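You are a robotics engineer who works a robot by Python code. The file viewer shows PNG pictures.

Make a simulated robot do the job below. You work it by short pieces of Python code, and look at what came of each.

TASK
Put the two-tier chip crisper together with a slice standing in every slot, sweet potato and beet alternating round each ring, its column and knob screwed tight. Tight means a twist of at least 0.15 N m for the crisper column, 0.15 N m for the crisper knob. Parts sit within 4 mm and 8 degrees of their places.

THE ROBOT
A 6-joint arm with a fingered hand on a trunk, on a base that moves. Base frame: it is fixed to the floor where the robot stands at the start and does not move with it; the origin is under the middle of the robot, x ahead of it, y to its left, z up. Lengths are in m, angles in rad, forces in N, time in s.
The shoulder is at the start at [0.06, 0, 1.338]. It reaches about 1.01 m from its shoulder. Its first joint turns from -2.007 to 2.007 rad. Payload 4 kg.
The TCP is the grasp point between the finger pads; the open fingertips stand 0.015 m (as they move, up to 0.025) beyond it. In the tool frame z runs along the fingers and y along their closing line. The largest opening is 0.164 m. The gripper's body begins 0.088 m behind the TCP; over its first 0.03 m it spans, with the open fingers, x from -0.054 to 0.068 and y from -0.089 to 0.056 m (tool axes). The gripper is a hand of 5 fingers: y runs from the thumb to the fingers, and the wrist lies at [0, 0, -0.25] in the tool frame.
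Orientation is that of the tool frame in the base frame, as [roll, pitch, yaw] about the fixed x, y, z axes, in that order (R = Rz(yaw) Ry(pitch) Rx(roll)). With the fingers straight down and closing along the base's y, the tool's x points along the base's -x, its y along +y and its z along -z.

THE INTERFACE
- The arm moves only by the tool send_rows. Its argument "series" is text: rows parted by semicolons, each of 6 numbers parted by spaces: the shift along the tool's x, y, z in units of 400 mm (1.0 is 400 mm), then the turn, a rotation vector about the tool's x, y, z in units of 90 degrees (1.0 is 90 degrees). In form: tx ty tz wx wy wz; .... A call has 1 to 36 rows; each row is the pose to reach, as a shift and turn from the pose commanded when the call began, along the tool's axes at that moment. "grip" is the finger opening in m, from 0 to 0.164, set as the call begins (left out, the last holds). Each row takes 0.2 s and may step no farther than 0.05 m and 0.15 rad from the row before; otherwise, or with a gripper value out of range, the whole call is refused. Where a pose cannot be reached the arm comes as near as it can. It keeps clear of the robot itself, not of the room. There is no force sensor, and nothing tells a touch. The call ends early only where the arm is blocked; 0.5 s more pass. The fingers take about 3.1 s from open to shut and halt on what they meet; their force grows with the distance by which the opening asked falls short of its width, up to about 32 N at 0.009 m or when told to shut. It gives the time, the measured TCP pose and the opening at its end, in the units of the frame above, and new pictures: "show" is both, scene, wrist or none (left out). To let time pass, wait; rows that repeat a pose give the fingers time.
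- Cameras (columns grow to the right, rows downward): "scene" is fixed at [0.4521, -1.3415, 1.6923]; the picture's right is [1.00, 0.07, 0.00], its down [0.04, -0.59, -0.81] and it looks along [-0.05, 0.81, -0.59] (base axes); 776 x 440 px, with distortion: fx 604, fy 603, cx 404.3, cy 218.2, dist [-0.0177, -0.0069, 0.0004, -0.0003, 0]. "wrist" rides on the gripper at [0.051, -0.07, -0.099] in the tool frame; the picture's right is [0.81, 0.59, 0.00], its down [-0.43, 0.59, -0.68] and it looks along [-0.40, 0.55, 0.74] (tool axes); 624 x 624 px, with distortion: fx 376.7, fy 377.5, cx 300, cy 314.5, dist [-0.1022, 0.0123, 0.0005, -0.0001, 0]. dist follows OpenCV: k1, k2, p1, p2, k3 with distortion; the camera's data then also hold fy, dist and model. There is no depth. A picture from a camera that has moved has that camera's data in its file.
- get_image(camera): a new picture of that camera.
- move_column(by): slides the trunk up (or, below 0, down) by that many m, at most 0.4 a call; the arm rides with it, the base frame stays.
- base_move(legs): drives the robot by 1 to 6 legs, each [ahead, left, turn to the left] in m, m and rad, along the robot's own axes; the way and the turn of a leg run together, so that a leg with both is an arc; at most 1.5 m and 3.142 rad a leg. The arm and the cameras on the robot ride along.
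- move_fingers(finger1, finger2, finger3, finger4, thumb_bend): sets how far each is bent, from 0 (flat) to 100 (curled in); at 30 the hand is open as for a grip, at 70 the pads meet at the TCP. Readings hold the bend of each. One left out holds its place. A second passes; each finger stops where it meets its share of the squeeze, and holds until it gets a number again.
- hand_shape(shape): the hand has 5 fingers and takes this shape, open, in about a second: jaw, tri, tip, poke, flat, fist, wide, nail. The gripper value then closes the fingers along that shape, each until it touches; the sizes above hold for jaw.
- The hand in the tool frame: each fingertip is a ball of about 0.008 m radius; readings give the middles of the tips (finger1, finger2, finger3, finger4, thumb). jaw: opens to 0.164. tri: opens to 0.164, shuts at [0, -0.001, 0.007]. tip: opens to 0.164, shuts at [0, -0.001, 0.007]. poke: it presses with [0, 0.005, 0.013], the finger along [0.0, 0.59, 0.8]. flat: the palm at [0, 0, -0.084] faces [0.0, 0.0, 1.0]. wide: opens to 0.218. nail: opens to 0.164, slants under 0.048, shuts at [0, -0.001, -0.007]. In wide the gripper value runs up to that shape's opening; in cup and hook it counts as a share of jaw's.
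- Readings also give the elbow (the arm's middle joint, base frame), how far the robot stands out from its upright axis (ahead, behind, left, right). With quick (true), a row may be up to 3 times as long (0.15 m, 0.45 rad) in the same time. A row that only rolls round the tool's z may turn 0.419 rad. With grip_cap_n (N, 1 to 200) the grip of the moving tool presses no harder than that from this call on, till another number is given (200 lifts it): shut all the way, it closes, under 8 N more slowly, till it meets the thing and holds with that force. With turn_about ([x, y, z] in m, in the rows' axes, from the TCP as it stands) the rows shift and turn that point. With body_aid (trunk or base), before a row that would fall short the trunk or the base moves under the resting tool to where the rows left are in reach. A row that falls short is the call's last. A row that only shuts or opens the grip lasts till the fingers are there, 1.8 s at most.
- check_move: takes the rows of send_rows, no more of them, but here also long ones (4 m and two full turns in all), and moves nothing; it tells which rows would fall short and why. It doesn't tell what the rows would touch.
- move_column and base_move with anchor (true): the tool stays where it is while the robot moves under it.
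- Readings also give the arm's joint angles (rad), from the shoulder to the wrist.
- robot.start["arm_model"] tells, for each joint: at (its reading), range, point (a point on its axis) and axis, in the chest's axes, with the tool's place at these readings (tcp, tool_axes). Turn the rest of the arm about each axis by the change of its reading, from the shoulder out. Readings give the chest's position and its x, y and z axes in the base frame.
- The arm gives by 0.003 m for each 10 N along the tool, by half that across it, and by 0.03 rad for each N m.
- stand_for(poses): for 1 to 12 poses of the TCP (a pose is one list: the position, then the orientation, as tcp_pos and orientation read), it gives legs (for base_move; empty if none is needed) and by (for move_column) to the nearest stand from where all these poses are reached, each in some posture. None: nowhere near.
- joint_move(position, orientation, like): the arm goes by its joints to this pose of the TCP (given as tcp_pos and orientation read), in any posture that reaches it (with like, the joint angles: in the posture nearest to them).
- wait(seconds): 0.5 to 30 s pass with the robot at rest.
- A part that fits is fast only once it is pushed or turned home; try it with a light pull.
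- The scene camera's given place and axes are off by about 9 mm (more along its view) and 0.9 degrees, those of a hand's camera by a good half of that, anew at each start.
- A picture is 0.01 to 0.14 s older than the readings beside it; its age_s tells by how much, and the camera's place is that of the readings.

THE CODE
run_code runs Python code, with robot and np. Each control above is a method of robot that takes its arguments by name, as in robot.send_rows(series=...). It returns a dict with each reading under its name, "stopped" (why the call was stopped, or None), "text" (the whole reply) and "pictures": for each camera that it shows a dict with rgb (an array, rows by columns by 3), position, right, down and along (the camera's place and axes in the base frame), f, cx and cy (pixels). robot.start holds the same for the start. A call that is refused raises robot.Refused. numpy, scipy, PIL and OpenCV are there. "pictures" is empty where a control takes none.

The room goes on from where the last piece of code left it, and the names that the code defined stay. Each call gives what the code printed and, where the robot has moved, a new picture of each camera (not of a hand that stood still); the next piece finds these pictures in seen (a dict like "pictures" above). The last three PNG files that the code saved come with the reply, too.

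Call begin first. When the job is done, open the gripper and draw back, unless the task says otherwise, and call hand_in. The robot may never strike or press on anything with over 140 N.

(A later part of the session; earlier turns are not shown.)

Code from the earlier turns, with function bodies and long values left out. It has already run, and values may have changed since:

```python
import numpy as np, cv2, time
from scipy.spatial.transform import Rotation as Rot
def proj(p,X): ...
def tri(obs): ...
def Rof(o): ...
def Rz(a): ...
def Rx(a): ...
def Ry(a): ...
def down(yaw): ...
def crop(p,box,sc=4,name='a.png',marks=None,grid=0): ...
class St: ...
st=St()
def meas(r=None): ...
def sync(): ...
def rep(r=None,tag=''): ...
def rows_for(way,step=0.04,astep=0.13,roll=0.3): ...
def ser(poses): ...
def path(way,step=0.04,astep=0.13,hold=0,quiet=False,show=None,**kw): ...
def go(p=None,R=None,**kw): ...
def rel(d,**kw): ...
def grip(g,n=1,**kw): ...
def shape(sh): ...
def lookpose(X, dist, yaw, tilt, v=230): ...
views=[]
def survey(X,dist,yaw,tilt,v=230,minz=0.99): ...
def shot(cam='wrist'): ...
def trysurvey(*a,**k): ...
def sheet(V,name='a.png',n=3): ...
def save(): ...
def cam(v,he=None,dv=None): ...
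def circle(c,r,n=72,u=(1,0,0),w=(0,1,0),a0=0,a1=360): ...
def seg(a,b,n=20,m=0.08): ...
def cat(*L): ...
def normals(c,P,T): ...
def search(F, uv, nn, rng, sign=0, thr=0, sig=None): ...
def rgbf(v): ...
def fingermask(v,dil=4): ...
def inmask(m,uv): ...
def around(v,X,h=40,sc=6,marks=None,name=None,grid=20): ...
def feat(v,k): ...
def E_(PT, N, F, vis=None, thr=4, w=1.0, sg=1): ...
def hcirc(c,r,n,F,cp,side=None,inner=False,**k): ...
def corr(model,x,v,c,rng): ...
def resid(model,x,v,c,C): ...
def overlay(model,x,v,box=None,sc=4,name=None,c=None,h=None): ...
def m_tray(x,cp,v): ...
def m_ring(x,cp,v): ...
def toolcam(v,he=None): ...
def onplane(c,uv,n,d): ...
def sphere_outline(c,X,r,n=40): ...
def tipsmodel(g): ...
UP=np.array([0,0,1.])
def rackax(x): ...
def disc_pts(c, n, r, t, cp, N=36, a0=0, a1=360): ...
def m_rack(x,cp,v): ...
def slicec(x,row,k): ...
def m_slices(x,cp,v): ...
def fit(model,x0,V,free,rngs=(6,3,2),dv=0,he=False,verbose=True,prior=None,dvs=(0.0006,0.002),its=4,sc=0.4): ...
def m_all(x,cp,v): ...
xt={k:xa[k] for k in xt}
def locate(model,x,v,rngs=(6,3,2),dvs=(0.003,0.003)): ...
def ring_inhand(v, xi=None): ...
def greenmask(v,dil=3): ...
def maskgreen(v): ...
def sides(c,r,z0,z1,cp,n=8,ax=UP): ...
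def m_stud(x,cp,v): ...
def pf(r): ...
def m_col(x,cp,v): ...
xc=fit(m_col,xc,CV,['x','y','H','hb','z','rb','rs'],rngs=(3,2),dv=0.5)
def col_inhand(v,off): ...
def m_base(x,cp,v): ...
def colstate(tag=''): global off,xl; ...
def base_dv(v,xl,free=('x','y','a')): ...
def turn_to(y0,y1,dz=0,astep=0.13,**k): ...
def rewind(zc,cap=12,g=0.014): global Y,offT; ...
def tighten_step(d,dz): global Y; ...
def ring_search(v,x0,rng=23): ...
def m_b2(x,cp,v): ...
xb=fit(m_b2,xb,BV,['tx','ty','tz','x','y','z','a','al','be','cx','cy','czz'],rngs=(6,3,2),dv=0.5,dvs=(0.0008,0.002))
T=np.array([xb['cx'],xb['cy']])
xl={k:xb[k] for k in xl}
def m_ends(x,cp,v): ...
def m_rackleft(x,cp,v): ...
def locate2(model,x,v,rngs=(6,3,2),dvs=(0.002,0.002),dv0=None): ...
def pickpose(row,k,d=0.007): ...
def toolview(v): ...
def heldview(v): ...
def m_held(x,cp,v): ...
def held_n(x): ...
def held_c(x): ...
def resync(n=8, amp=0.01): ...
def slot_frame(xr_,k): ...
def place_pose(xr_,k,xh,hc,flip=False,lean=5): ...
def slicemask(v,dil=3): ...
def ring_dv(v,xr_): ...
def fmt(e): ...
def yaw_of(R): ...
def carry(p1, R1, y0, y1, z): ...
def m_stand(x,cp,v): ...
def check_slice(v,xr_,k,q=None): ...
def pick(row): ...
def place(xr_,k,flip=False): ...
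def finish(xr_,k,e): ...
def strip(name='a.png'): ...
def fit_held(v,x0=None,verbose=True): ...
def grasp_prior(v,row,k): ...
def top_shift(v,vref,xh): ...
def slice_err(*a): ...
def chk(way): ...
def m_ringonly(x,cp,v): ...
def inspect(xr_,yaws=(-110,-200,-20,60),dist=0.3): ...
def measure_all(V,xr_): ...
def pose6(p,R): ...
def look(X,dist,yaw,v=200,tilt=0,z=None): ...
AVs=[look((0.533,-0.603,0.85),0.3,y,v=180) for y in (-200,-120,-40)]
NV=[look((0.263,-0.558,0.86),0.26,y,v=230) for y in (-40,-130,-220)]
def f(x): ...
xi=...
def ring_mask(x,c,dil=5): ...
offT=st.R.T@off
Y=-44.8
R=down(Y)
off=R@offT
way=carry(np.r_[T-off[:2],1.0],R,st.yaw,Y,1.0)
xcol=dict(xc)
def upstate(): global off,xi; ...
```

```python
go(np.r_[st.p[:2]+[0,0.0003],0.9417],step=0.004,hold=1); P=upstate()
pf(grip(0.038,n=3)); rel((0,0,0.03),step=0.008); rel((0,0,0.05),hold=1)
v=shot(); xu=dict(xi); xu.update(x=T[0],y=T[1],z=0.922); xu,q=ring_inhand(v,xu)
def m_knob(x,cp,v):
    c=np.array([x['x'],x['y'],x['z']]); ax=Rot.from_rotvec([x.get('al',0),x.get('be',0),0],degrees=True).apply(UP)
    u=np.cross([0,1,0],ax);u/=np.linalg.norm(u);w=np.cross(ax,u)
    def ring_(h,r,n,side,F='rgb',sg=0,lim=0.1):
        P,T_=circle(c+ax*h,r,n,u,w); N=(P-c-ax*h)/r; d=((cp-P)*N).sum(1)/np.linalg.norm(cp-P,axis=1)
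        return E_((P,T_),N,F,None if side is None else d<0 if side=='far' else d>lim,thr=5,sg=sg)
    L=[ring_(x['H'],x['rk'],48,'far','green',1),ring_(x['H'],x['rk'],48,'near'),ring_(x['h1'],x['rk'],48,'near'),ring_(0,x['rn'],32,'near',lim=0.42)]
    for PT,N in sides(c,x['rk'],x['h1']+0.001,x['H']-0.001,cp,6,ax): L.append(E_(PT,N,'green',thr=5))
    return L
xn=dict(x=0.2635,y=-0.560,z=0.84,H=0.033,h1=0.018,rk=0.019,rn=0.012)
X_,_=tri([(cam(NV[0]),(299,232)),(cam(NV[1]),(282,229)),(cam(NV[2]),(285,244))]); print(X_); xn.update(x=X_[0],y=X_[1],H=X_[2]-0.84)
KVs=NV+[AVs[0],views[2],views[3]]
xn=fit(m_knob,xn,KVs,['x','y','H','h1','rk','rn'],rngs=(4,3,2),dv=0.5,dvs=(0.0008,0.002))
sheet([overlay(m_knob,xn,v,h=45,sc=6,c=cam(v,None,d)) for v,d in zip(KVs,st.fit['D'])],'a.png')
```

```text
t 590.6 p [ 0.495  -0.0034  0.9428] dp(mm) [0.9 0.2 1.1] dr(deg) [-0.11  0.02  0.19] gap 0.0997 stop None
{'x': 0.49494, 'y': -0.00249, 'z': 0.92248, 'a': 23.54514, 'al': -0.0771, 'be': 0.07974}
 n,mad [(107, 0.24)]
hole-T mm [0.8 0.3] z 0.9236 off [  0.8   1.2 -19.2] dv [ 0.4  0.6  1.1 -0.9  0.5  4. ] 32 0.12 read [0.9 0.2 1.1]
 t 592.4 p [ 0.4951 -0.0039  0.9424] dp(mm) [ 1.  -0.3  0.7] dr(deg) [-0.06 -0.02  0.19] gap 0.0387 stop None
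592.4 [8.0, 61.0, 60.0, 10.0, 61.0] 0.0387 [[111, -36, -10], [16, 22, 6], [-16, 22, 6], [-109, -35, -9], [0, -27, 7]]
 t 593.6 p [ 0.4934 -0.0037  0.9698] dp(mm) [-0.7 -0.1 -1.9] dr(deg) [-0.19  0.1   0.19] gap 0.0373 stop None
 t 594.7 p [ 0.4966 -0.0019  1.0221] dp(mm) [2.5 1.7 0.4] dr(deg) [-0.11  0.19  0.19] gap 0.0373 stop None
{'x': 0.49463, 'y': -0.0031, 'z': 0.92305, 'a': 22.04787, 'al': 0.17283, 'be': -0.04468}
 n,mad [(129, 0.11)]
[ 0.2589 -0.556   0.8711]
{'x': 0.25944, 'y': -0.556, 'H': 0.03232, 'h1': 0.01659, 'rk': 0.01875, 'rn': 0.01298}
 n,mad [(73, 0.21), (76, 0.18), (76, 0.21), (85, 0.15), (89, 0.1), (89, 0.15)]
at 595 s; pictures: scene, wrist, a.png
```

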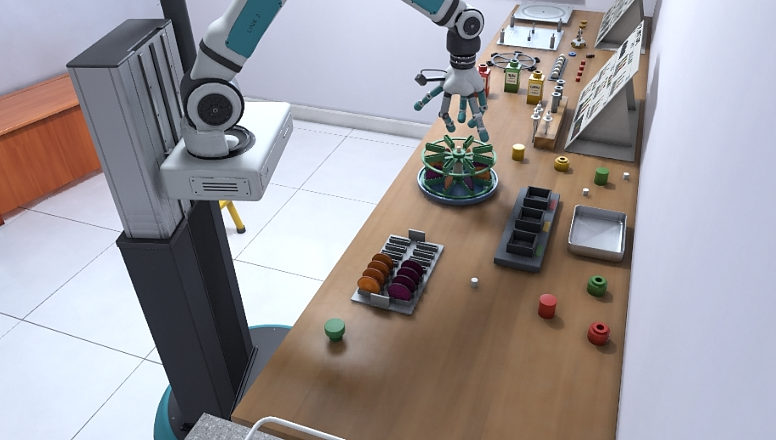

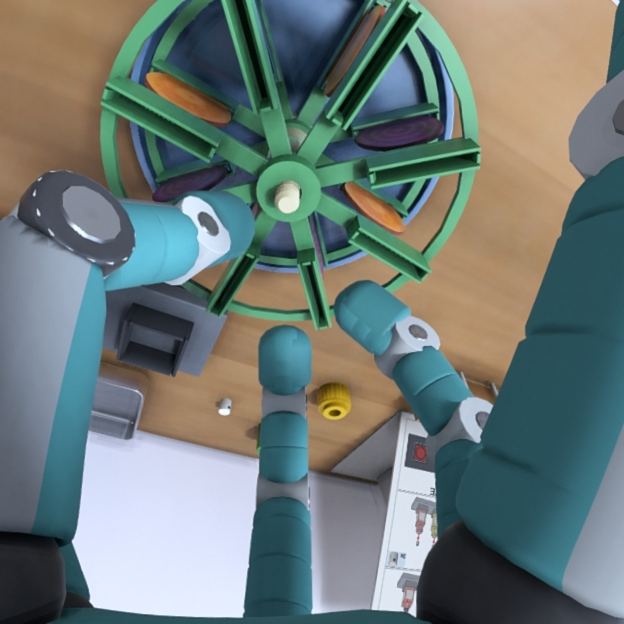

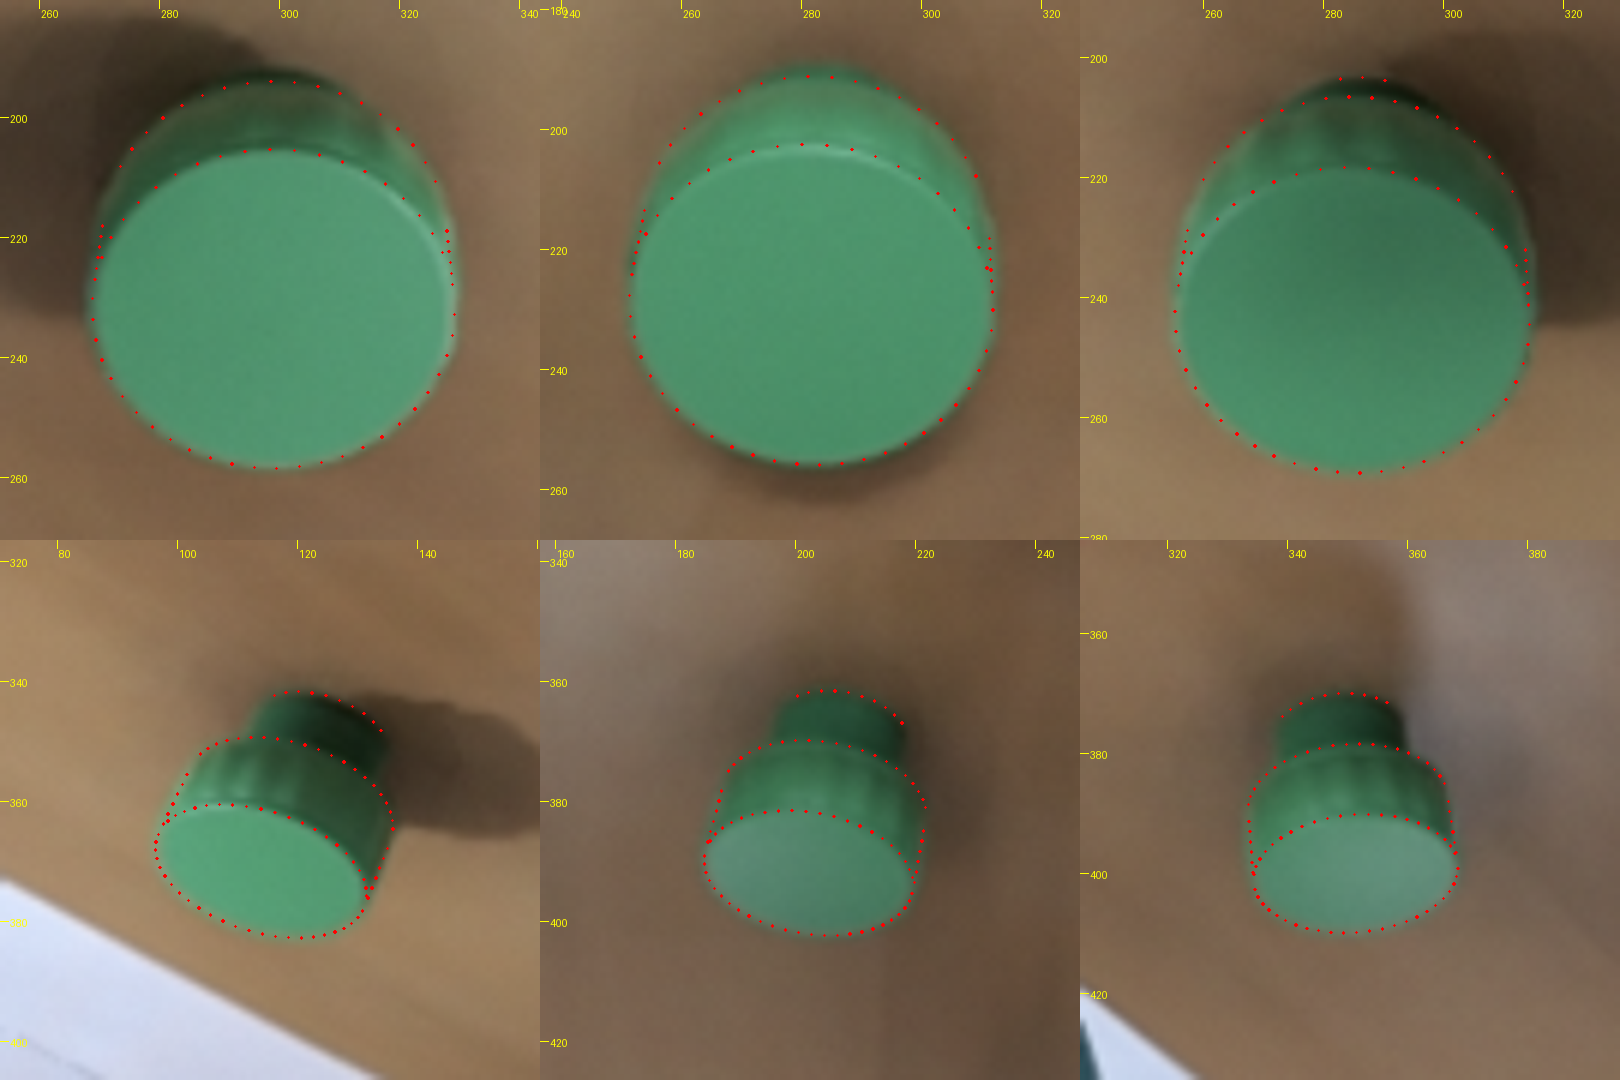

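```python
Nk=np.array([xn['x'],xn['y']]); Y=-15
way=carry(np.r_[Nk,1.0],down(Y),st.yaw,Y,1.02)+[(np.r_[Nk,0.93],down(Y))]; print(chk(way+[(np.r_[Nk,0.87],down(Y))]))
path(way,grip=0.058,hold=1); st.yaw=Y
v=shot(); print(locate2(m_knob,xn,v,dvs=(0.002,0.001)))
go(np.r_[Nk,0.892],step=0.012,hold=2)
v=shot(); print(locate2(m_knob,xn,v,dvs=(0.002,0.001)))
overlay(m_knob,xn,v,h=110,sc=4,name='a.png')
```

```text
every row is in reach
fingertips at the last pose, as now bent (base frame): [[0.142, -0.562, 0.881], [0.25, -0.53, 0.863], [0.281, -0.538, 0.864], [0.36, -0.619, 0.881], [0.253, -0.581, 0.863]]
 t 600.6 p [ 0.259  -0.5551  0.9288] dp(mm) [-0.4  0.9 -1.2] dr(deg) [ 0.   -0.12 -0.05] gap 0.0572 stop None
(array([-0.0003,  0.0008,  0.0002,  0.0005, -0.0007, -0.    ]), 71, 0.22007521519301554)
 t 602.0 p [ 0.2596 -0.5565  0.8921] dp(mm) [ 0.2 -0.5  0.1] dr(deg) [ 0.   -0.12 -0.05] gap 0.0572 stop None
(array([ 0.    , -0.0003, -0.0004,  0.0006, -0.0009,  0.    ]), 76, 0.18822299887164573)
at 602 s; pictures: scene, wrist, a.png
```

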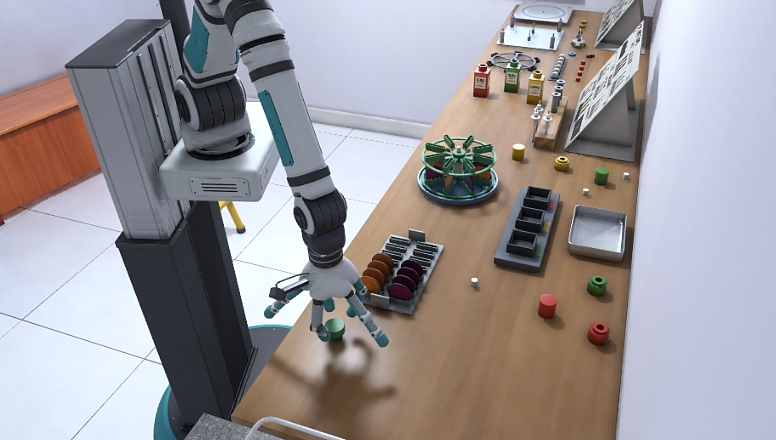

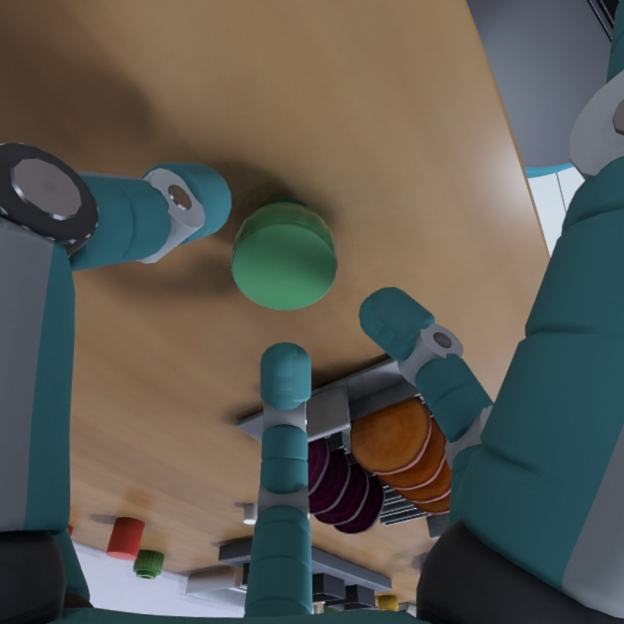

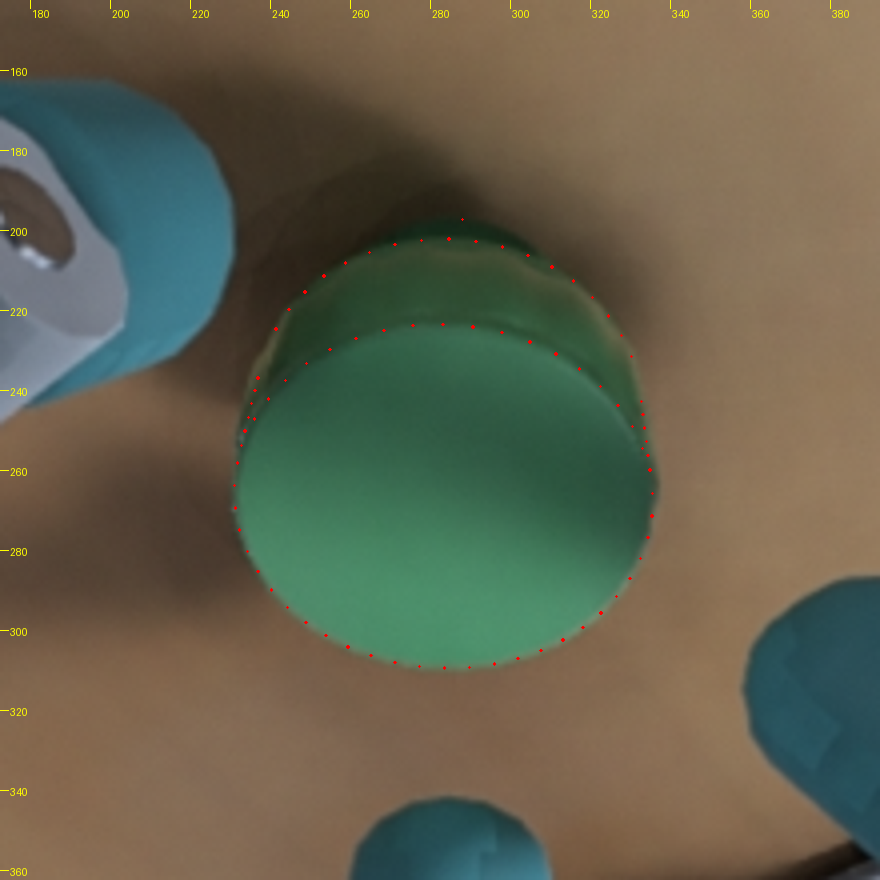

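```python
go(np.r_[Nk,0.8705],step=0.007,grip=0.048,hold=1)
v=shot(); print(locate2(m_knob,xn,v,dvs=(0.002,0.001)))
rel(-v['dv'][:3]*0.7,grip=0.043,hold=1)
pf(grip(0.026,n=4,grip_cap_n=12))
rel((0,0,0.012),step=0.004); pf(rel((0,0,0.03),step=0.01,hold=1))
def knob_inhand(v,off,verbose=True):
    q=dict(v); q['dv']=np.zeros(6); x=dict(xn); x.update(zip('xyz',st.p+off)); x.update(al=0.,be=0.)
    x=fit(m_knob,x,[q],['x','y','z','al','be'],rngs=(7,4,2),verbose=verbose,prior={'al':(0,1.),'be':(0,1.)}); return x,q,np.array([x['x'],x['y'],x['z']])-st.p
v=shot(); xi,q,off=knob_inhand(v,np.array([0,0,-0.0305])); print(off,st.fit['sig'])
overlay(m_knob,xi,q,h=110,sc=4,name='a.png')
```

```text
t 603.5 p [ 0.2595 -0.5561  0.8703] dp(mm) [ 0.1 -0.1 -0.2] dr(deg) [ 0.   -0.12 -0.05] gap 0.0494 stop None
(array([-0.0004, -0.0001,  0.0008,  0.0006, -0.0011, -0.    ]), 67, 0.20980453866905285)
 t 604.6 p [ 0.2598 -0.5561  0.8692] dp(mm) [ 0.1 -0.2 -0.7] dr(deg) [ 0.   -0.12 -0.05] gap 0.0407 stop None
 t 606.5 p [ 0.2598 -0.5561  0.8692] dp(mm) [ 0.1 -0.2 -0.7] dr(deg) [ 0.   -0.12 -0.05] gap 0.0339 stop None
606.5 [24.0, 62.0, 62.0, 23.0, 62.0] 0.0339 [[93, -30, 3], [14, 20, 6], [-15, 19, 6], [-94, -30, 4], [0, -24, 6]]
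 t 607.4 p [ 0.2601 -0.5564  0.8823] dp(mm) [ 0.4 -0.5  0.4] dr(deg) [-0.01 -0.17 -0.05] gap 0.0339 stop None
 t 608.5 p [ 0.2607 -0.5552  0.911 ] dp(mm) [ 1.   0.7 -0.9] dr(deg) [ 0.   -0.12 -0.05] gap 0.0339 stop None
608.5 [27.0, 62.0, 62.0, 26.0, 62.0] 0.0339 [[89, -29, 4], [14, 20, 6], [-15, 19, 6], [-90, -30, 5], [0, -24, 6]]
{'x': 0.25991, 'y': -0.55626, 'z': 0.88209, 'al': 0.06199, 'be': 0.23559}
 n,mad [(45, 0.14)]
[ 0.0002 -0.0003 -0.0298] [0.0001 0.0001 0.0002 0.2651 0.1862]
at 609 s; pictures: scene, wrist, a.png
```

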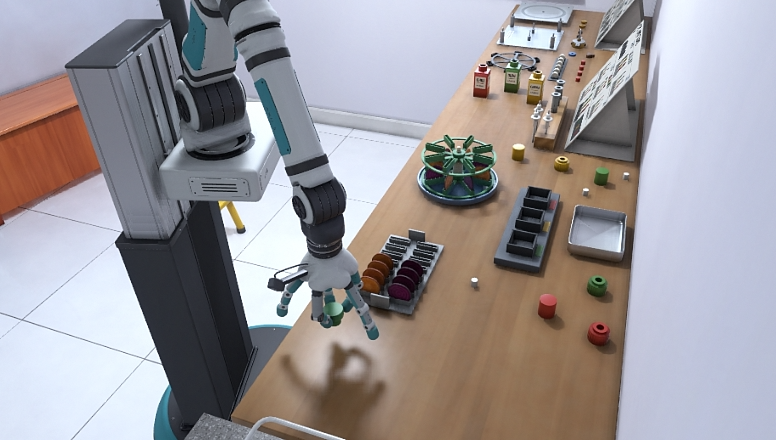

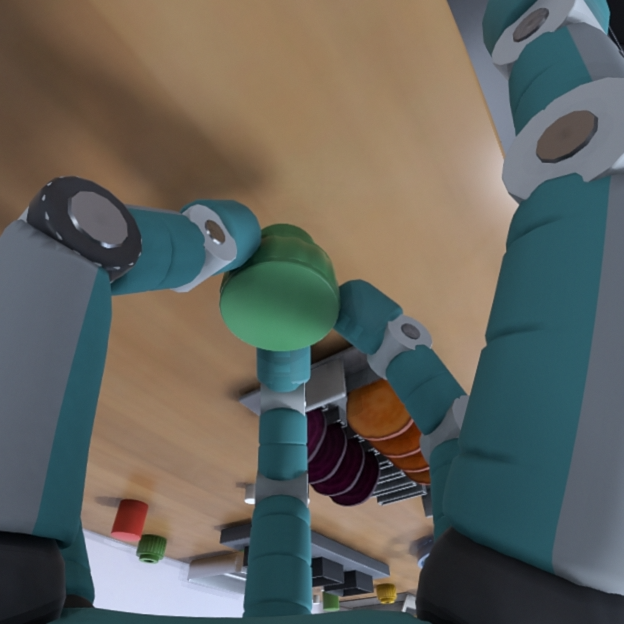

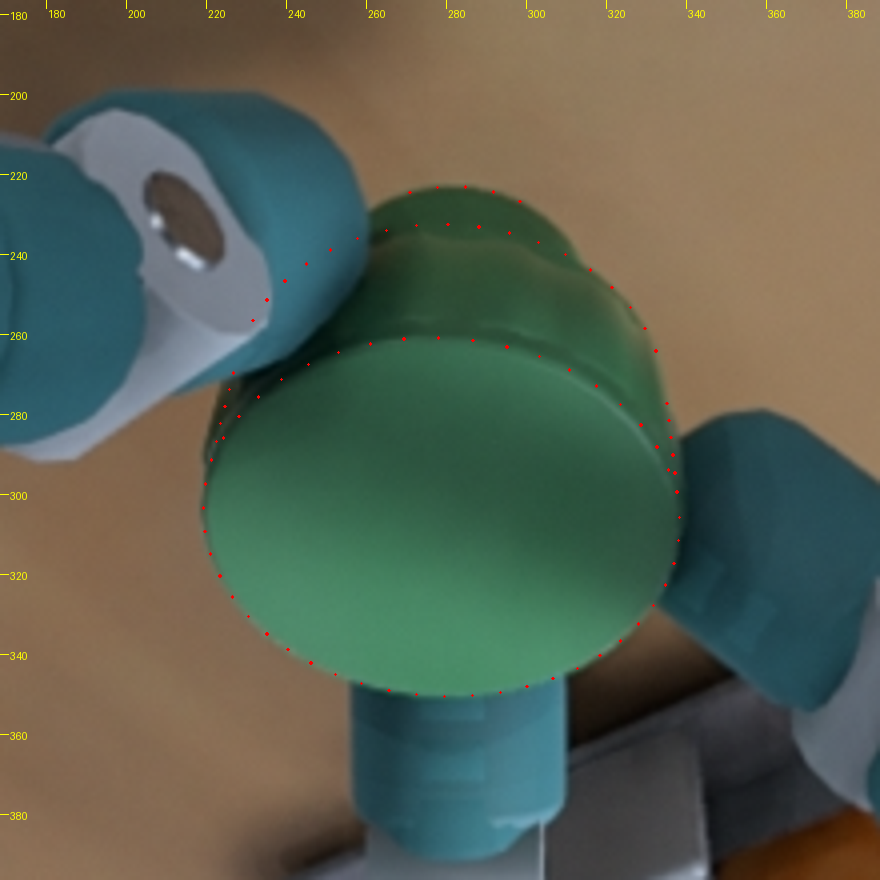

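```python
offT=st.R.T@off; Y=96; R=down(Y); off=R@offT
way=carry(np.r_[T-off[:2],1.02],down(40),st.yaw,40,1.02)+[(np.r_[T-off[:2],1.02],R)]; t=chk(way+[(np.r_[T,0.96],R)]); print(t); assert 'every row' in t
path(way,step=0.035); st.yaw=Y
go(np.r_[T-off[:2],0.988],step=0.012,hold=1); print(st.last['joint angles'])
def tower_fit(v,xu0,xl0=None):
    xl0=xl0 or xl
    q=dict(v); q['cp']=v['tp'].copy(); q['dv']=np.zeros(6); q['_F']=dict(v.get('_F',{})); q['_F']['mask']=fingermask(v)|slicemask(v)
    x=fit(m_ring2,xu0,[q],['x','y','z','a'],rngs=(8,4,2),verbose=False); nu=int((abs(st.fit['rs'][0])<1).sum())
    w=dict(q); w['_F']=dict(q['_F']); w['_F']['mask']=q['_F']['mask']|ring_mask(x,cam(q))
    dv,n,m=locate2(m_ringonly,xl0,w,rngs=(6,3,2),dvs=(0.0015,0.002))
    x=fit(m_ring2,x,[{**q,'dv':dv}],['x','y','z','a'],rngs=(4,2),verbose=False)
    return x,w,dv+np.r_[v['tp']-v['cp'],0,0,0],n,nu
def m_ring2(x,cp,v):
    L=[e for i,e in enumerate(m_ring(x,cp,v)) if i not in(1,2)]
    for e in L: e['thr']*=0.6
    return L
xu.update(al=0.,be=0.)
def knobstate(tag=''):
    global off,xu
    v=shot(); x,q,off=knob_inhand(v,st.R@offT,False)
    xu,w,dv,n,nu=tower_fit(v,xu); P=st.p+dv[:3]+off
    print(tag,'cmd z %.4f'%st.p[2],'knob-T',np.round((P[:2]-T)*1000,1),'knob-ring',np.round((P-[xu['x'],xu['y'],xu['z']+0.0126])*1000,1),'z %.4f'%P[2],'tilt',round(x['al'],1),round(x['be'],1),'off',np.round(off*1000,1),'dv',np.round(dv[:3]*1000,1),n,nu,'ring a %.1f z %.4f'%(xu['a'],xu['z']),'read',np.round((v['tp']-v['cp'])*1000,1))
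    st.w=w; return P
P=knobstate()
overlay(lambda x,cp,v:m_ringonly(xl,cp,v)+m_ring2(xu,cp,v),xl,st.w,box=(40,0,540,400),sc=3,name='a.png')
```

```text
every row is in reach
fingertips at the last pose, as now bent (base frame): [[0.534, -0.087, 0.955], [0.477, -0.018, 0.954], [0.474, 0.011, 0.954], [0.516, 0.091, 0.955], [0.519, 0.001, 0.954]]
 t 615.5 p [ 0.4951 -0.0018  1.02  ] dp(mm) [0.8 0.7 0. ] dr(deg) [-0.    0.03 -0.11] gap 0.0342 stop None
 t 616.5 p [ 0.4955 -0.0005  0.9888] dp(mm) [1.2 2.  0.8] dr(deg) [-0.    0.03 -0.11] gap 0.0342 stop None
[-0.426, 0.578, 0.0, 1.667, 0.003, 0.895, -2.822]
 cmd z 0.9880 knob-T [-0.4  1.5] knob-ring [-0.8  0.7 21.7] z 0.9580 tilt -0.4 -0.7 off [  0.2   0.8 -30.2] dv [-0.4  1.   0.2] 19 89 ring a 22.2 z 0.9236 read [1.2 2.  0.8]
at 617 s; pictures: scene, wrist, a.png
```

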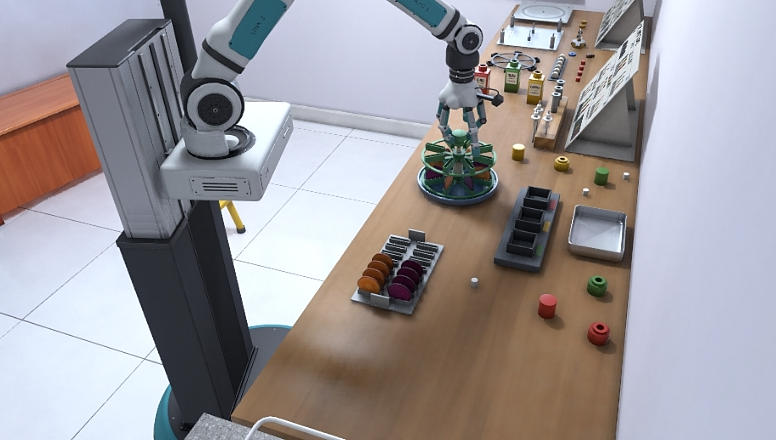

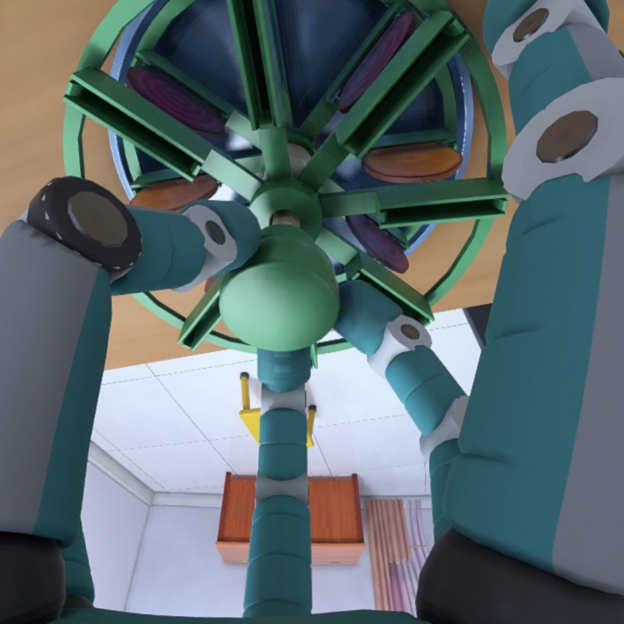

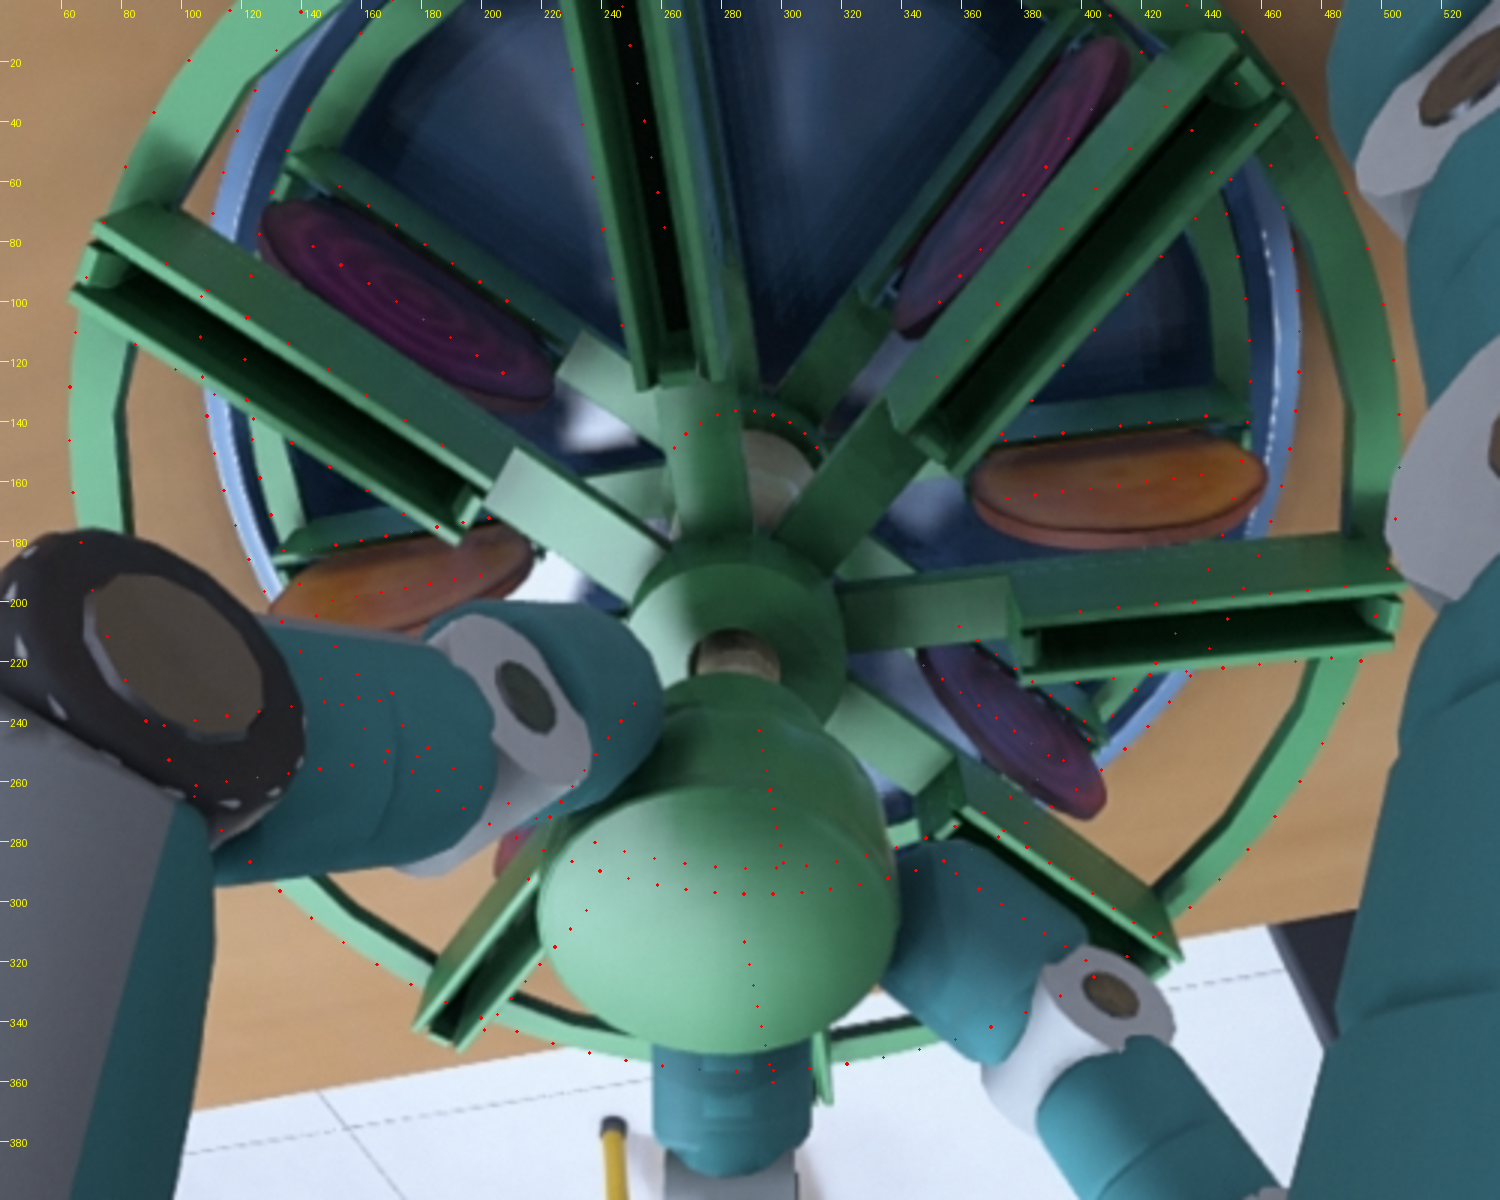

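```python
go(st.p+[0.0005,-0.0007,-0.0085],step=0.003,hold=1); P=knobstate()
for z in (0.9775,0.9755):
    go(np.r_[st.p[:2],z],step=0.003,hold=1); P=knobstate()
```

```text
t 617.4 p [ 0.4955 -0.0026  0.9782] dp(mm) [ 0.7  0.6 -1.3] dr(deg) [-0.    0.03 -0.11] gap 0.0342 stop None
 cmd z 0.9795 knob-T [-0.2  0.3] knob-ring [-0.6 -0.5 12.3] z 0.9484 tilt -0.5 -0.7 off [  0.2   0.6 -30. ] dv [-0.7  0.7 -1.1] 22 80 ring a 22.2 z 0.9235 read [ 0.7  0.6 -1.3]
 t 617.9 p [ 0.4955 -0.0026  0.978 ] dp(mm) [0.7 0.6 0.5] dr(deg) [-0.    0.03 -0.11] gap 0.0342 stop None
 cmd z 0.9775 knob-T [-0.   0.2] knob-ring [-0.5 -0.6 12.4] z 0.9485 tilt -0.6 -0.6 off [  0.3   0.5 -29.8] dv [-0.6  0.7  0.8] 22 82 ring a 22.2 z 0.9235 read [0.7 0.6 0.5]
 t 618.4 p [ 0.4957 -0.0025  0.9778] dp(mm) [0.9 0.7 2.3] dr(deg) [ 0.01 -0.09 -0.11] gap 0.0347 stop None
 cmd z 0.9755 knob-T [0.1 0.6] knob-ring [-0.5 -0.3 12.3] z 0.9483 tilt -0.3 -0.6 off [  0.2   0.7 -29.5] dv [-0.3  0.9  2.3] 22 83 ring a 22.2 z 0.9235 read [0.9 0.7 2.3]
at 618 s; pictures: scene, wrist
```

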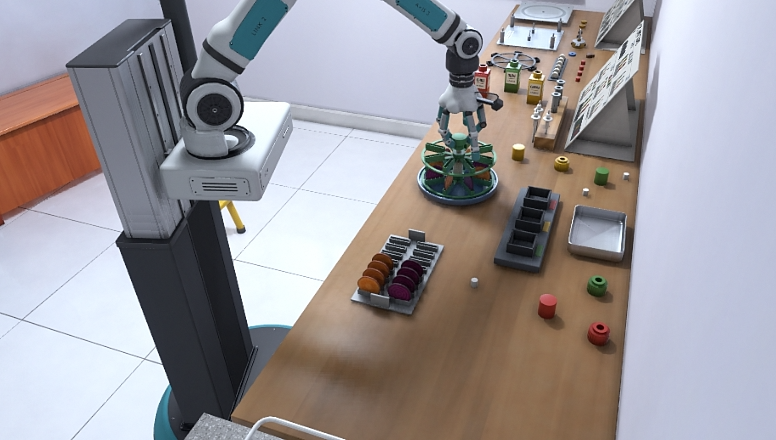

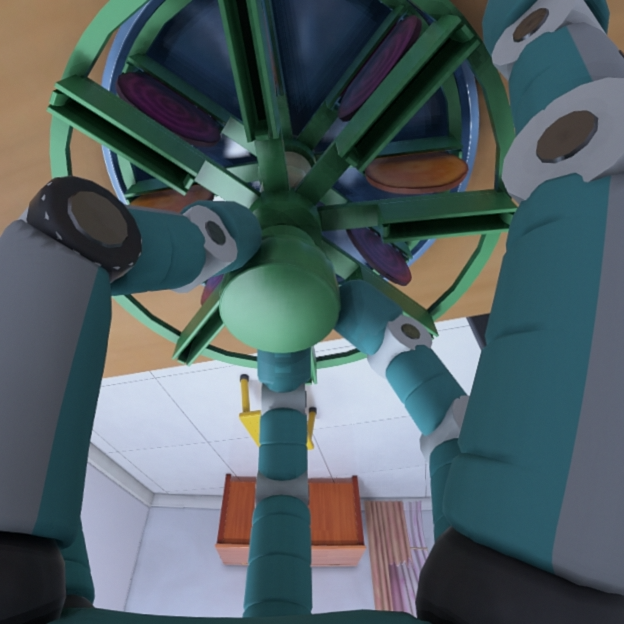

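```python
TC=T+[0.0001,-0.0005]
go(np.r_[TC,st.p[2]],quiet=True)
for i in range(4):
    turn_to(Y,Y-81,dz=-0.0009,hold=1,quiet=True); Y-=81; P=knobstate(str(Y))
print(st.last['joint angles'])
```

```text
15 cmd z 0.9746 knob-T [-0.4  0.4] knob-ring [-1.1 -0.7 11.5] z 0.9474 tilt -0.2 0.5 off [ -0.1   0.  -29.2] dv [-0.4  0.8  2. ] 21 104 ring a 22.2 z 0.9233 read [0.9 0.7 3.6]
-66 cmd z 0.9737 knob-T [-0.4 -0.4] knob-ring [-1.1 -0.5 10.9] z 0.9469 tilt -0.0 0.1 off [ -0.7  -0.  -28.6] dv [0.2 0.1 1.8] 20 90 ring a 22.1 z 0.9233 read [1.3 1.7 1.7]
-147 cmd z 0.9728 knob-T [-0.2  0.3] knob-ring [-0.7 -0.2 10.1] z 0.9460 tilt -0.3 0.1 off [ -0.9   0.4 -28.7] dv [0.6 0.4 1.9] 23 87 ring a 22.3 z 0.9233 read [1.4 1.3 2.4]
-228 cmd z 0.9719 knob-T [0.2 0.1] knob-ring [-0.2 -0.7  9.3] z 0.9452 tilt -0.1 -0.3 off [  0.6   0.7 -28.4] dv [-0.5 -0.1  1.7] 22 74 ring a 21.9 z 0.9234 read [0.7 0.2 1.2]
[-0.424, 0.604, 0.0, 1.669, 0.002, 0.871, 2.827]
at 630 s; pictures: scene, wrist
```

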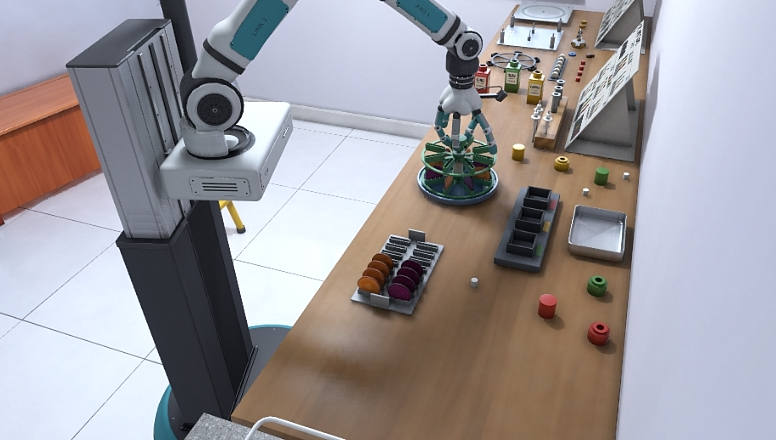

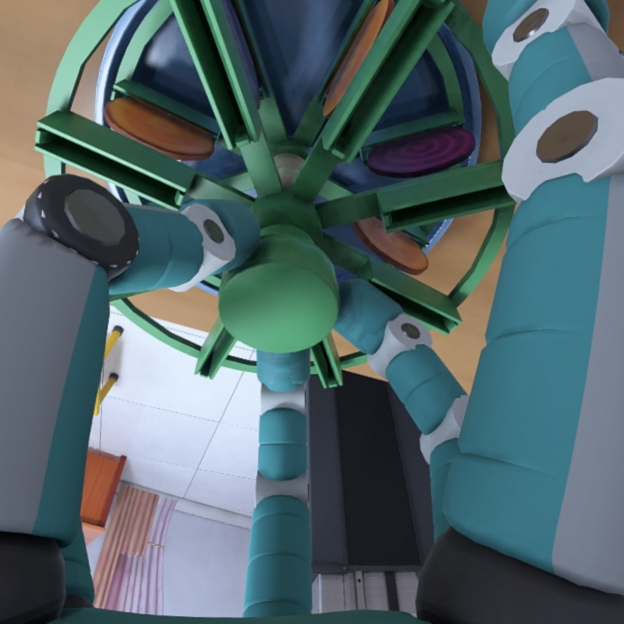

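```python
def rewind_k(zk,cap=12,g=0.026):
    global Y,offT
    p,_=meas(); go(np.r_[TC,p[2]-0.0003],quiet=True)
    grip(0.052,n=3,quiet=True)
    go(np.r_[TC,zk+0.0305],quiet=True)
    turn_to(Y,96,astep=0.3,quiet=True); Y=96
    grip(0.043,n=1,quiet=True); grip(g,n=4,grip_cap_n=cap,quiet=True)
    offT=np.array([0,0,0.030])
for s_ in range(2):
    rewind_k(P[2]); P=knobstate('regrip')
    for i in range(2):
        turn_to(Y,Y-162,dz=-0.0018-(0.001 if i==0 else 0),hold=1,quiet=True); Y-=162; P=knobstate(str(Y))
```

```text
regrip cmd z 0.9757 knob-T [ 0.1 -0.3] knob-ring [-0.3 -0.8  8.9] z 0.9450 tilt -0.4 -0.6 off [  0.6   0.7 -29.7] dv [-0.6 -0.5 -1. ] 22 79 ring a 22.1 z 0.9235 read [ 0.8 -0.3 -0.5]
-66 cmd z 0.9729 knob-T [-0.3  0.3] knob-ring [-1.  -0.4  7.2] z 0.9433 tilt -0.2 0.1 off [ -0.2  -0.4 -29.6] dv [-0.1  1.2 -0. ] 20 91 ring a 22.4 z 0.9235 read [1.6 1.5 0.1]
-228 cmd z 0.9711 knob-T [0.1 0.3] knob-ring [-0.1 -0.7  5.7] z 0.9415 tilt -0.4 -0.4 off [  0.2   0.5 -29.6] dv [-0.1  0.3 -0. ] 20 70 ring a 22.4 z 0.9232 read [ 1.  -0.5  0.5]
regrip cmd z 0.9720 knob-T [ 0.3 -0.4] knob-ring [-0.3 -0.9  5.6] z 0.9417 tilt -0.5 -0.1 off [ -0.1   0.8 -29.8] dv [ 0.3 -0.6 -0.5] 18 74 ring a 22.3 z 0.9235 read [ 1.9  0.2 -0.8]
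-66 cmd z 0.9692 knob-T [-0.5 -0.2] knob-ring [-1.1 -0.6  3.6] z 0.9397 tilt -0.2 -0.0 off [  0.3  -0.1 -29.9] dv [-0.9  0.4  0.4] 18 95 ring a 22.3 z 0.9235 read [1.3 0.9 1.2]
-228 cmd z 0.9674 knob-T [0.5 0.2] knob-ring [-0.1 -0.7  2.1] z 0.9378 tilt -0.1 -0.1 off [ -0.3   0.4 -29.9] dv [0.7 0.4 0.3] 20 66 ring a 22.2 z 0.9231 read [ 2.3 -0.   1.7]
at 671 s; pictures: scene, wrist
```

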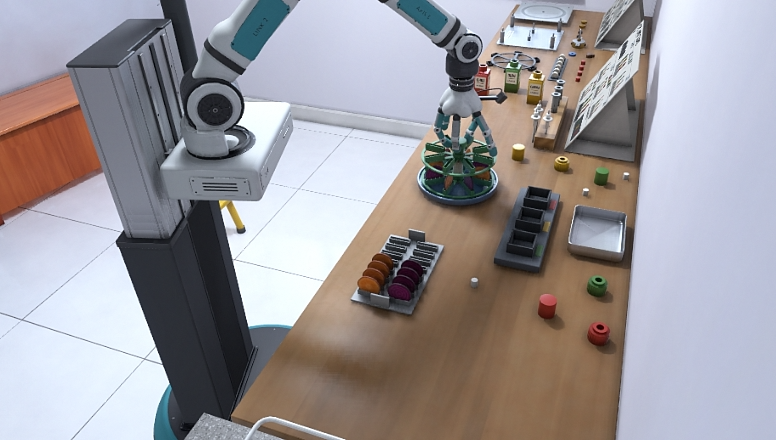

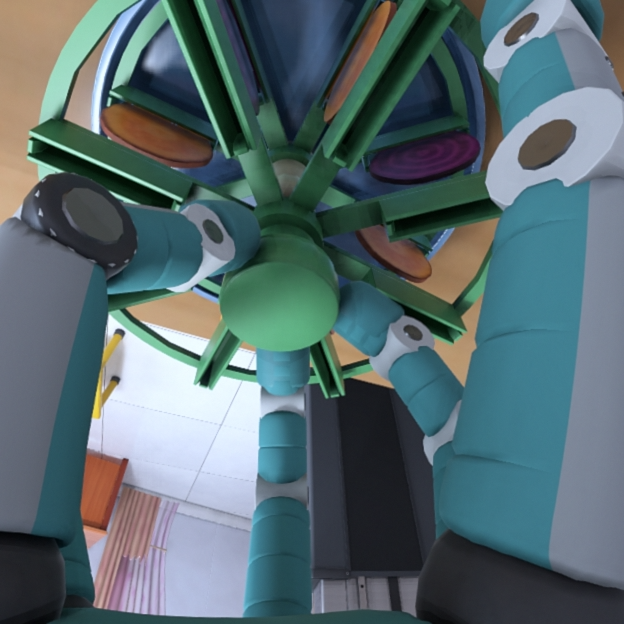

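```python
rewind_k(P[2],cap=18,g=0.0); P=knobstate('regrip')
go(np.r_[TC,st.p[2]-0.003],quiet=True)
seq=[]; a0=xu['a']
def tighten_k(d,dz):
    global Y,xu
    turn_to(Y,Y-d,dz=dz,hold=1,quiet=True); Y-=d; v=shot(); seq.append(v)
    xu,w,dv,n,nu=tower_fit(v,xu); p,R=meas(); lag=Rot.from_matrix(R@st.R.T).as_rotvec(degrees=True)[2]
    print(Y,'dz',round((p[2]-st.p[2])*1000,1),'z',p[2],'yawlag',round(lag,2),'vis',round(np.degrees(dv[5]),2),'ring a',round(xu['a'],2),nu,np.round(np.array(st.last['fingertips'])[[1,2,4]]*1000,1).tolist())
    return lag
for d in (40,30,20,15,15,10,10,10,10,10,10,10):
    lag=tighten_k(d,-d/360*0.004)
    if lag>0.5 or abs(xu['a']-a0)>3: break
```

```text
regrip cmd z 0.9683 knob-T [ 0.1 -0.1] knob-ring [-0.3 -0.8  1.9] z 0.9379 tilt -0.4 -0.2 off [ -0.3   0.6 -29.7] dv [ 0.3 -0.2 -0.6] 14 67 ring a 22.7 z 0.9234 read [2.1 1.  0.6]
56 dz 1.7 z 0.9666 yawlag 0.24 vis -0.12 ring a 21.8 81 [[13.8, 18.6, 5.8], [-15.4, 19.9, 5.4], [0.3, -23.1, 6.6]]
26 dz 1.8 z 0.9664 yawlag 0.16 vis 0.0 ring a 22.12 86 [[14.2, 20.1, 5.7], [-15.4, 19.9, 5.4], [0.3, -23.1, 6.6]]
6 dz 2.0 z 0.9663 yawlag -0.12 vis 0.06 ring a 22.35 76 [[14.2, 20.1, 5.7], [-15.4, 19.9, 5.4], [0.3, -23.1, 6.6]]
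-9 dz 1.9 z 0.9661 yawlag 0.26 vis 0.07 ring a 22.12 80 [[14.2, 20.1, 5.7], [-15.4, 19.9, 5.4], [0.3, -23.1, 6.6]]
-24 dz 2.0 z 0.966 yawlag 0.13 vis -0.01 ring a 21.72 86 [[15.2, 20.1, 6.2], [-14.2, 20.3, 5.6], [0.3, -23.1, 6.6]]
-34 dz 2.0 z 0.9659 yawlag 0.51 vis 0.04 ring a 20.94 85 [[15.6, 18.9, 5.4], [-12.9, 21.9, 5.6], [0.3, -23.1, 6.6]]
at 689 s; pictures: scene, wrist
```

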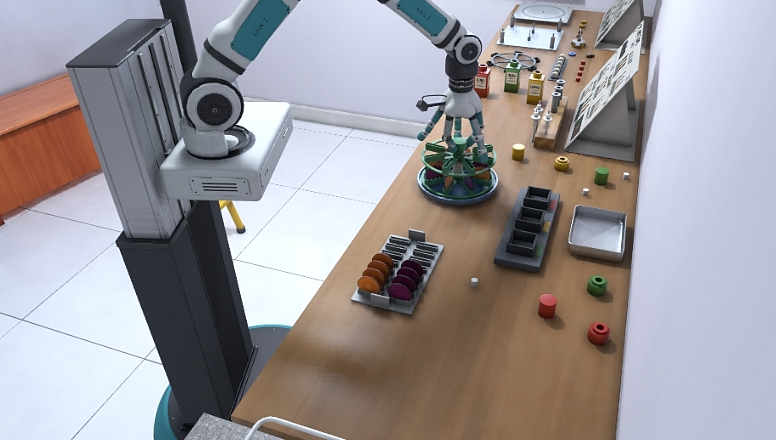

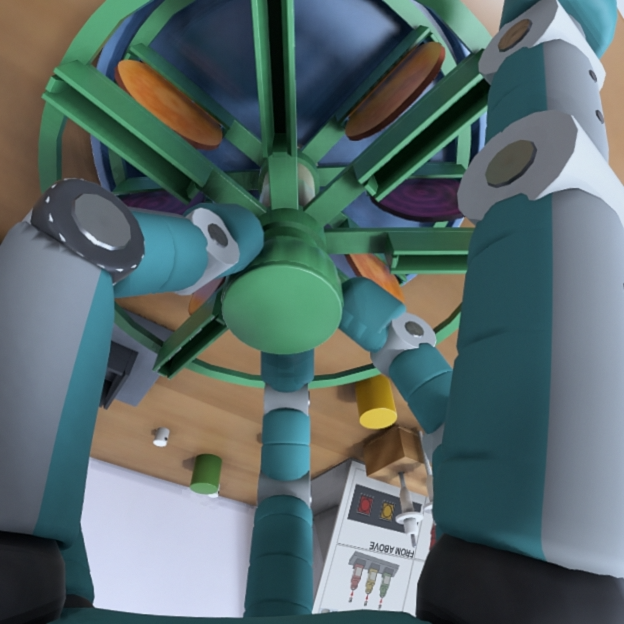

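```python
pf(st.last)
go(np.r_[TC,st.p[2]-0.001],quiet=True)
for d in (6,6,6):
    lag=tighten_k(d,0); print(st.last['bend'])
    if lag>0.9 or abs(xu['a']-a0)>6: break
```

```text
689.1 [21.0, 62.0, 62.0, 27.0, 62.0] 0.0345 [[95, -31, 3], [16, 19, 5], [-13, 22, 6], [-89, -29, 4], [0, -23, 7]]
-40 dz 2.8 z 0.9657 yawlag 0.6 vis 0.12 ring a 20.86 83 [[16.1, 19.0, 6.1], [-12.9, 21.9, 5.6], [0.3, -23.1, 6.6]]
[21.0, 62.0, 62.0, 27.0, 62.0]
-46 dz 2.8 z 0.9657 yawlag 0.76 vis 0.27 ring a 20.71 73 [[16.1, 19.0, 6.1], [-12.9, 21.9, 5.6], [0.3, -23.1, 6.6]]
[21.0, 62.0, 62.0, 27.0, 62.0]
-52 dz 2.8 z 0.9657 yawlag 1.03 vis 0.0 ring a 19.89 66 [[16.1, 19.0, 6.1], [-11.9, 20.9, 6.1], [0.3, -23.1, 6.6]]
[21.0, 62.0, 62.0, 27.0, 62.0]
at 691 s; pictures: scene, wrist
```

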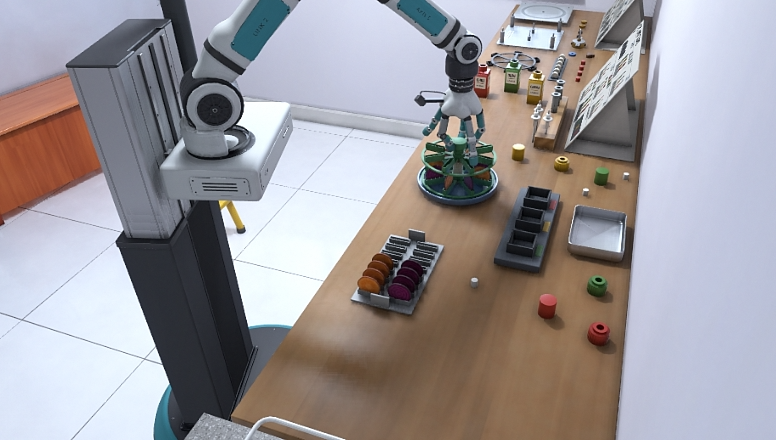

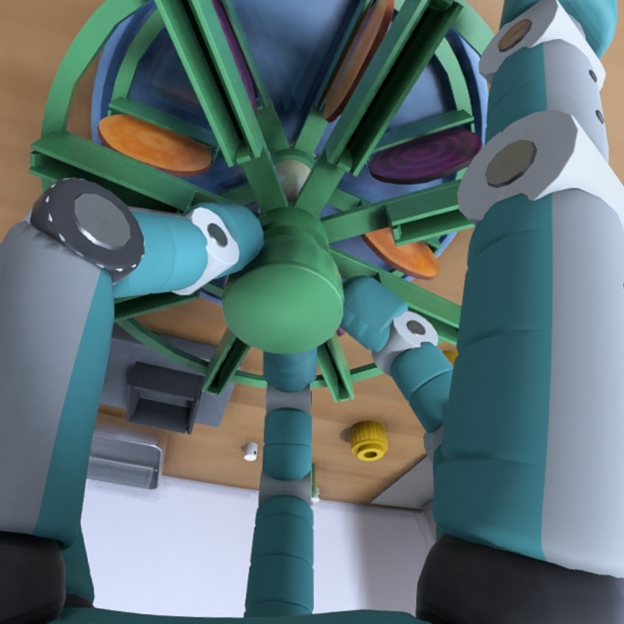

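```python
turn_to(Y,Y+2,dz=0.002,quiet=True); Y+=2
grip(0.056,n=4,quiet=True); rel((0,0,0.03),step=0.01); rel((0,0,0.05)); st.yaw=Y
V=inspect(xu,yaws=(-50,-140,-215,40),dist=0.28)
def m_tower(x,cp,v):
    lo={**xl,'x':x['lx'],'y':x['ly'],'z':x['lz'],'a':x['la']}; kn={**xn,'x':x['nx'],'y':x['ny'],'z':x['nz']}
    L=m_ring2(x,cp,v)+m_knob(kn,cp,v); B=m_ring2(lo,cp,v)+m_tray({**xt,'tx':x['tx'],'ty':x['ty'],'tz':x['tz']},cp,v)[:1]
    if '_up' in v:
        for e in B: e['vis']=e['vis']&~inmask(v['_up'],proj(cam(v),e['P']))
    return L+B
Q=[]
for v in V:
    q=dict(v); q['_F']={'mask':fingermask(v)|slicemask(v)}; q['dv']=np.zeros(6); Q.append(q)
xu=ring_search(Q[0],xu,6); xu=fit(m_ring2,xu,Q,['x','y','z','a'],rngs=(5,3))
for q in Q: q['_up']=ring_mask(xu,cam(q),4)
xw={**xu,'lx':xl['x'],'ly':xl['y'],'lz':xl['z'],'la':xl['a'],'nx':T[0],'ny':T[1],'nz':0.936,'tx':xt['tx'],'ty':xt['ty'],'tz':xt['tz']}
xw=fit(m_tower,xw,Q,['x','y','z','a','al','be','lx','ly','lz','la','nx','ny','nz','tx','ty','tz'],rngs=(5,3,2),dv=0.5,dvs=(0.0008,0.002))
for q,d in zip(Q,st.fit['D']): q['dv']=d
print(st.fit['D']*1000)
sheet([overlay(m_tower,xw,q,box=(110,0,470,360),sc=2.5) for q in Q],'a.png',2)
```

```text
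t 694.9 p [ 0.4943 -0.0024  0.9942] dp(mm) [-0.3  0.3 -0.7] dr(deg) [-0.03 -0.14  0.  ] gap 0.0566 stop None
 t 695.8 p [ 0.4968 -0.0017  1.0454] dp(mm) [2.2 1.  0.5] dr(deg) [-0.03 -0.14  0.  ] gap 0.0566 stop None
{'x': 0.49563, 'y': -0.00192, 'z': 0.92292, 'a': 21.15269}
 n,mad [(146, 0.73), (151, 0.58), (164, 0.78), (141, 0.83)]
{'x': 0.49559, 'y': -0.00177, 'z': 0.92383, 'a': 21.22393, 'al': -0.05596, 'be': -0.15507, 'lx': 0.49566, 'ly': -0.00211, 'lz': 0.85824, 'la': -21.96083, 'nx': 0.49468, 'ny': -0.00208, 'nz': 0.93664, 'tx': 0.49505, 'ty': -0.00221, 'tz': 0.85826}
 n,mad [(267, 0.12), (267, 0.13), (285, 0.11), (260, 0.07)]
[[-0.0455 -0.0579 -0.2677 -3.8375 -4.3228  1.8058]
 [ 0.0743 -0.391   0.1689 -1.0113  3.2308 -1.5111]
 [ 0.3945  0.0906 -0.2947  1.4851  1.7652 -0.637 ]
 [-0.4234  0.3583  0.3935  4.004   1.0047  0.4382]]
at 711 s; pictures: scene, wrist, a.png
```

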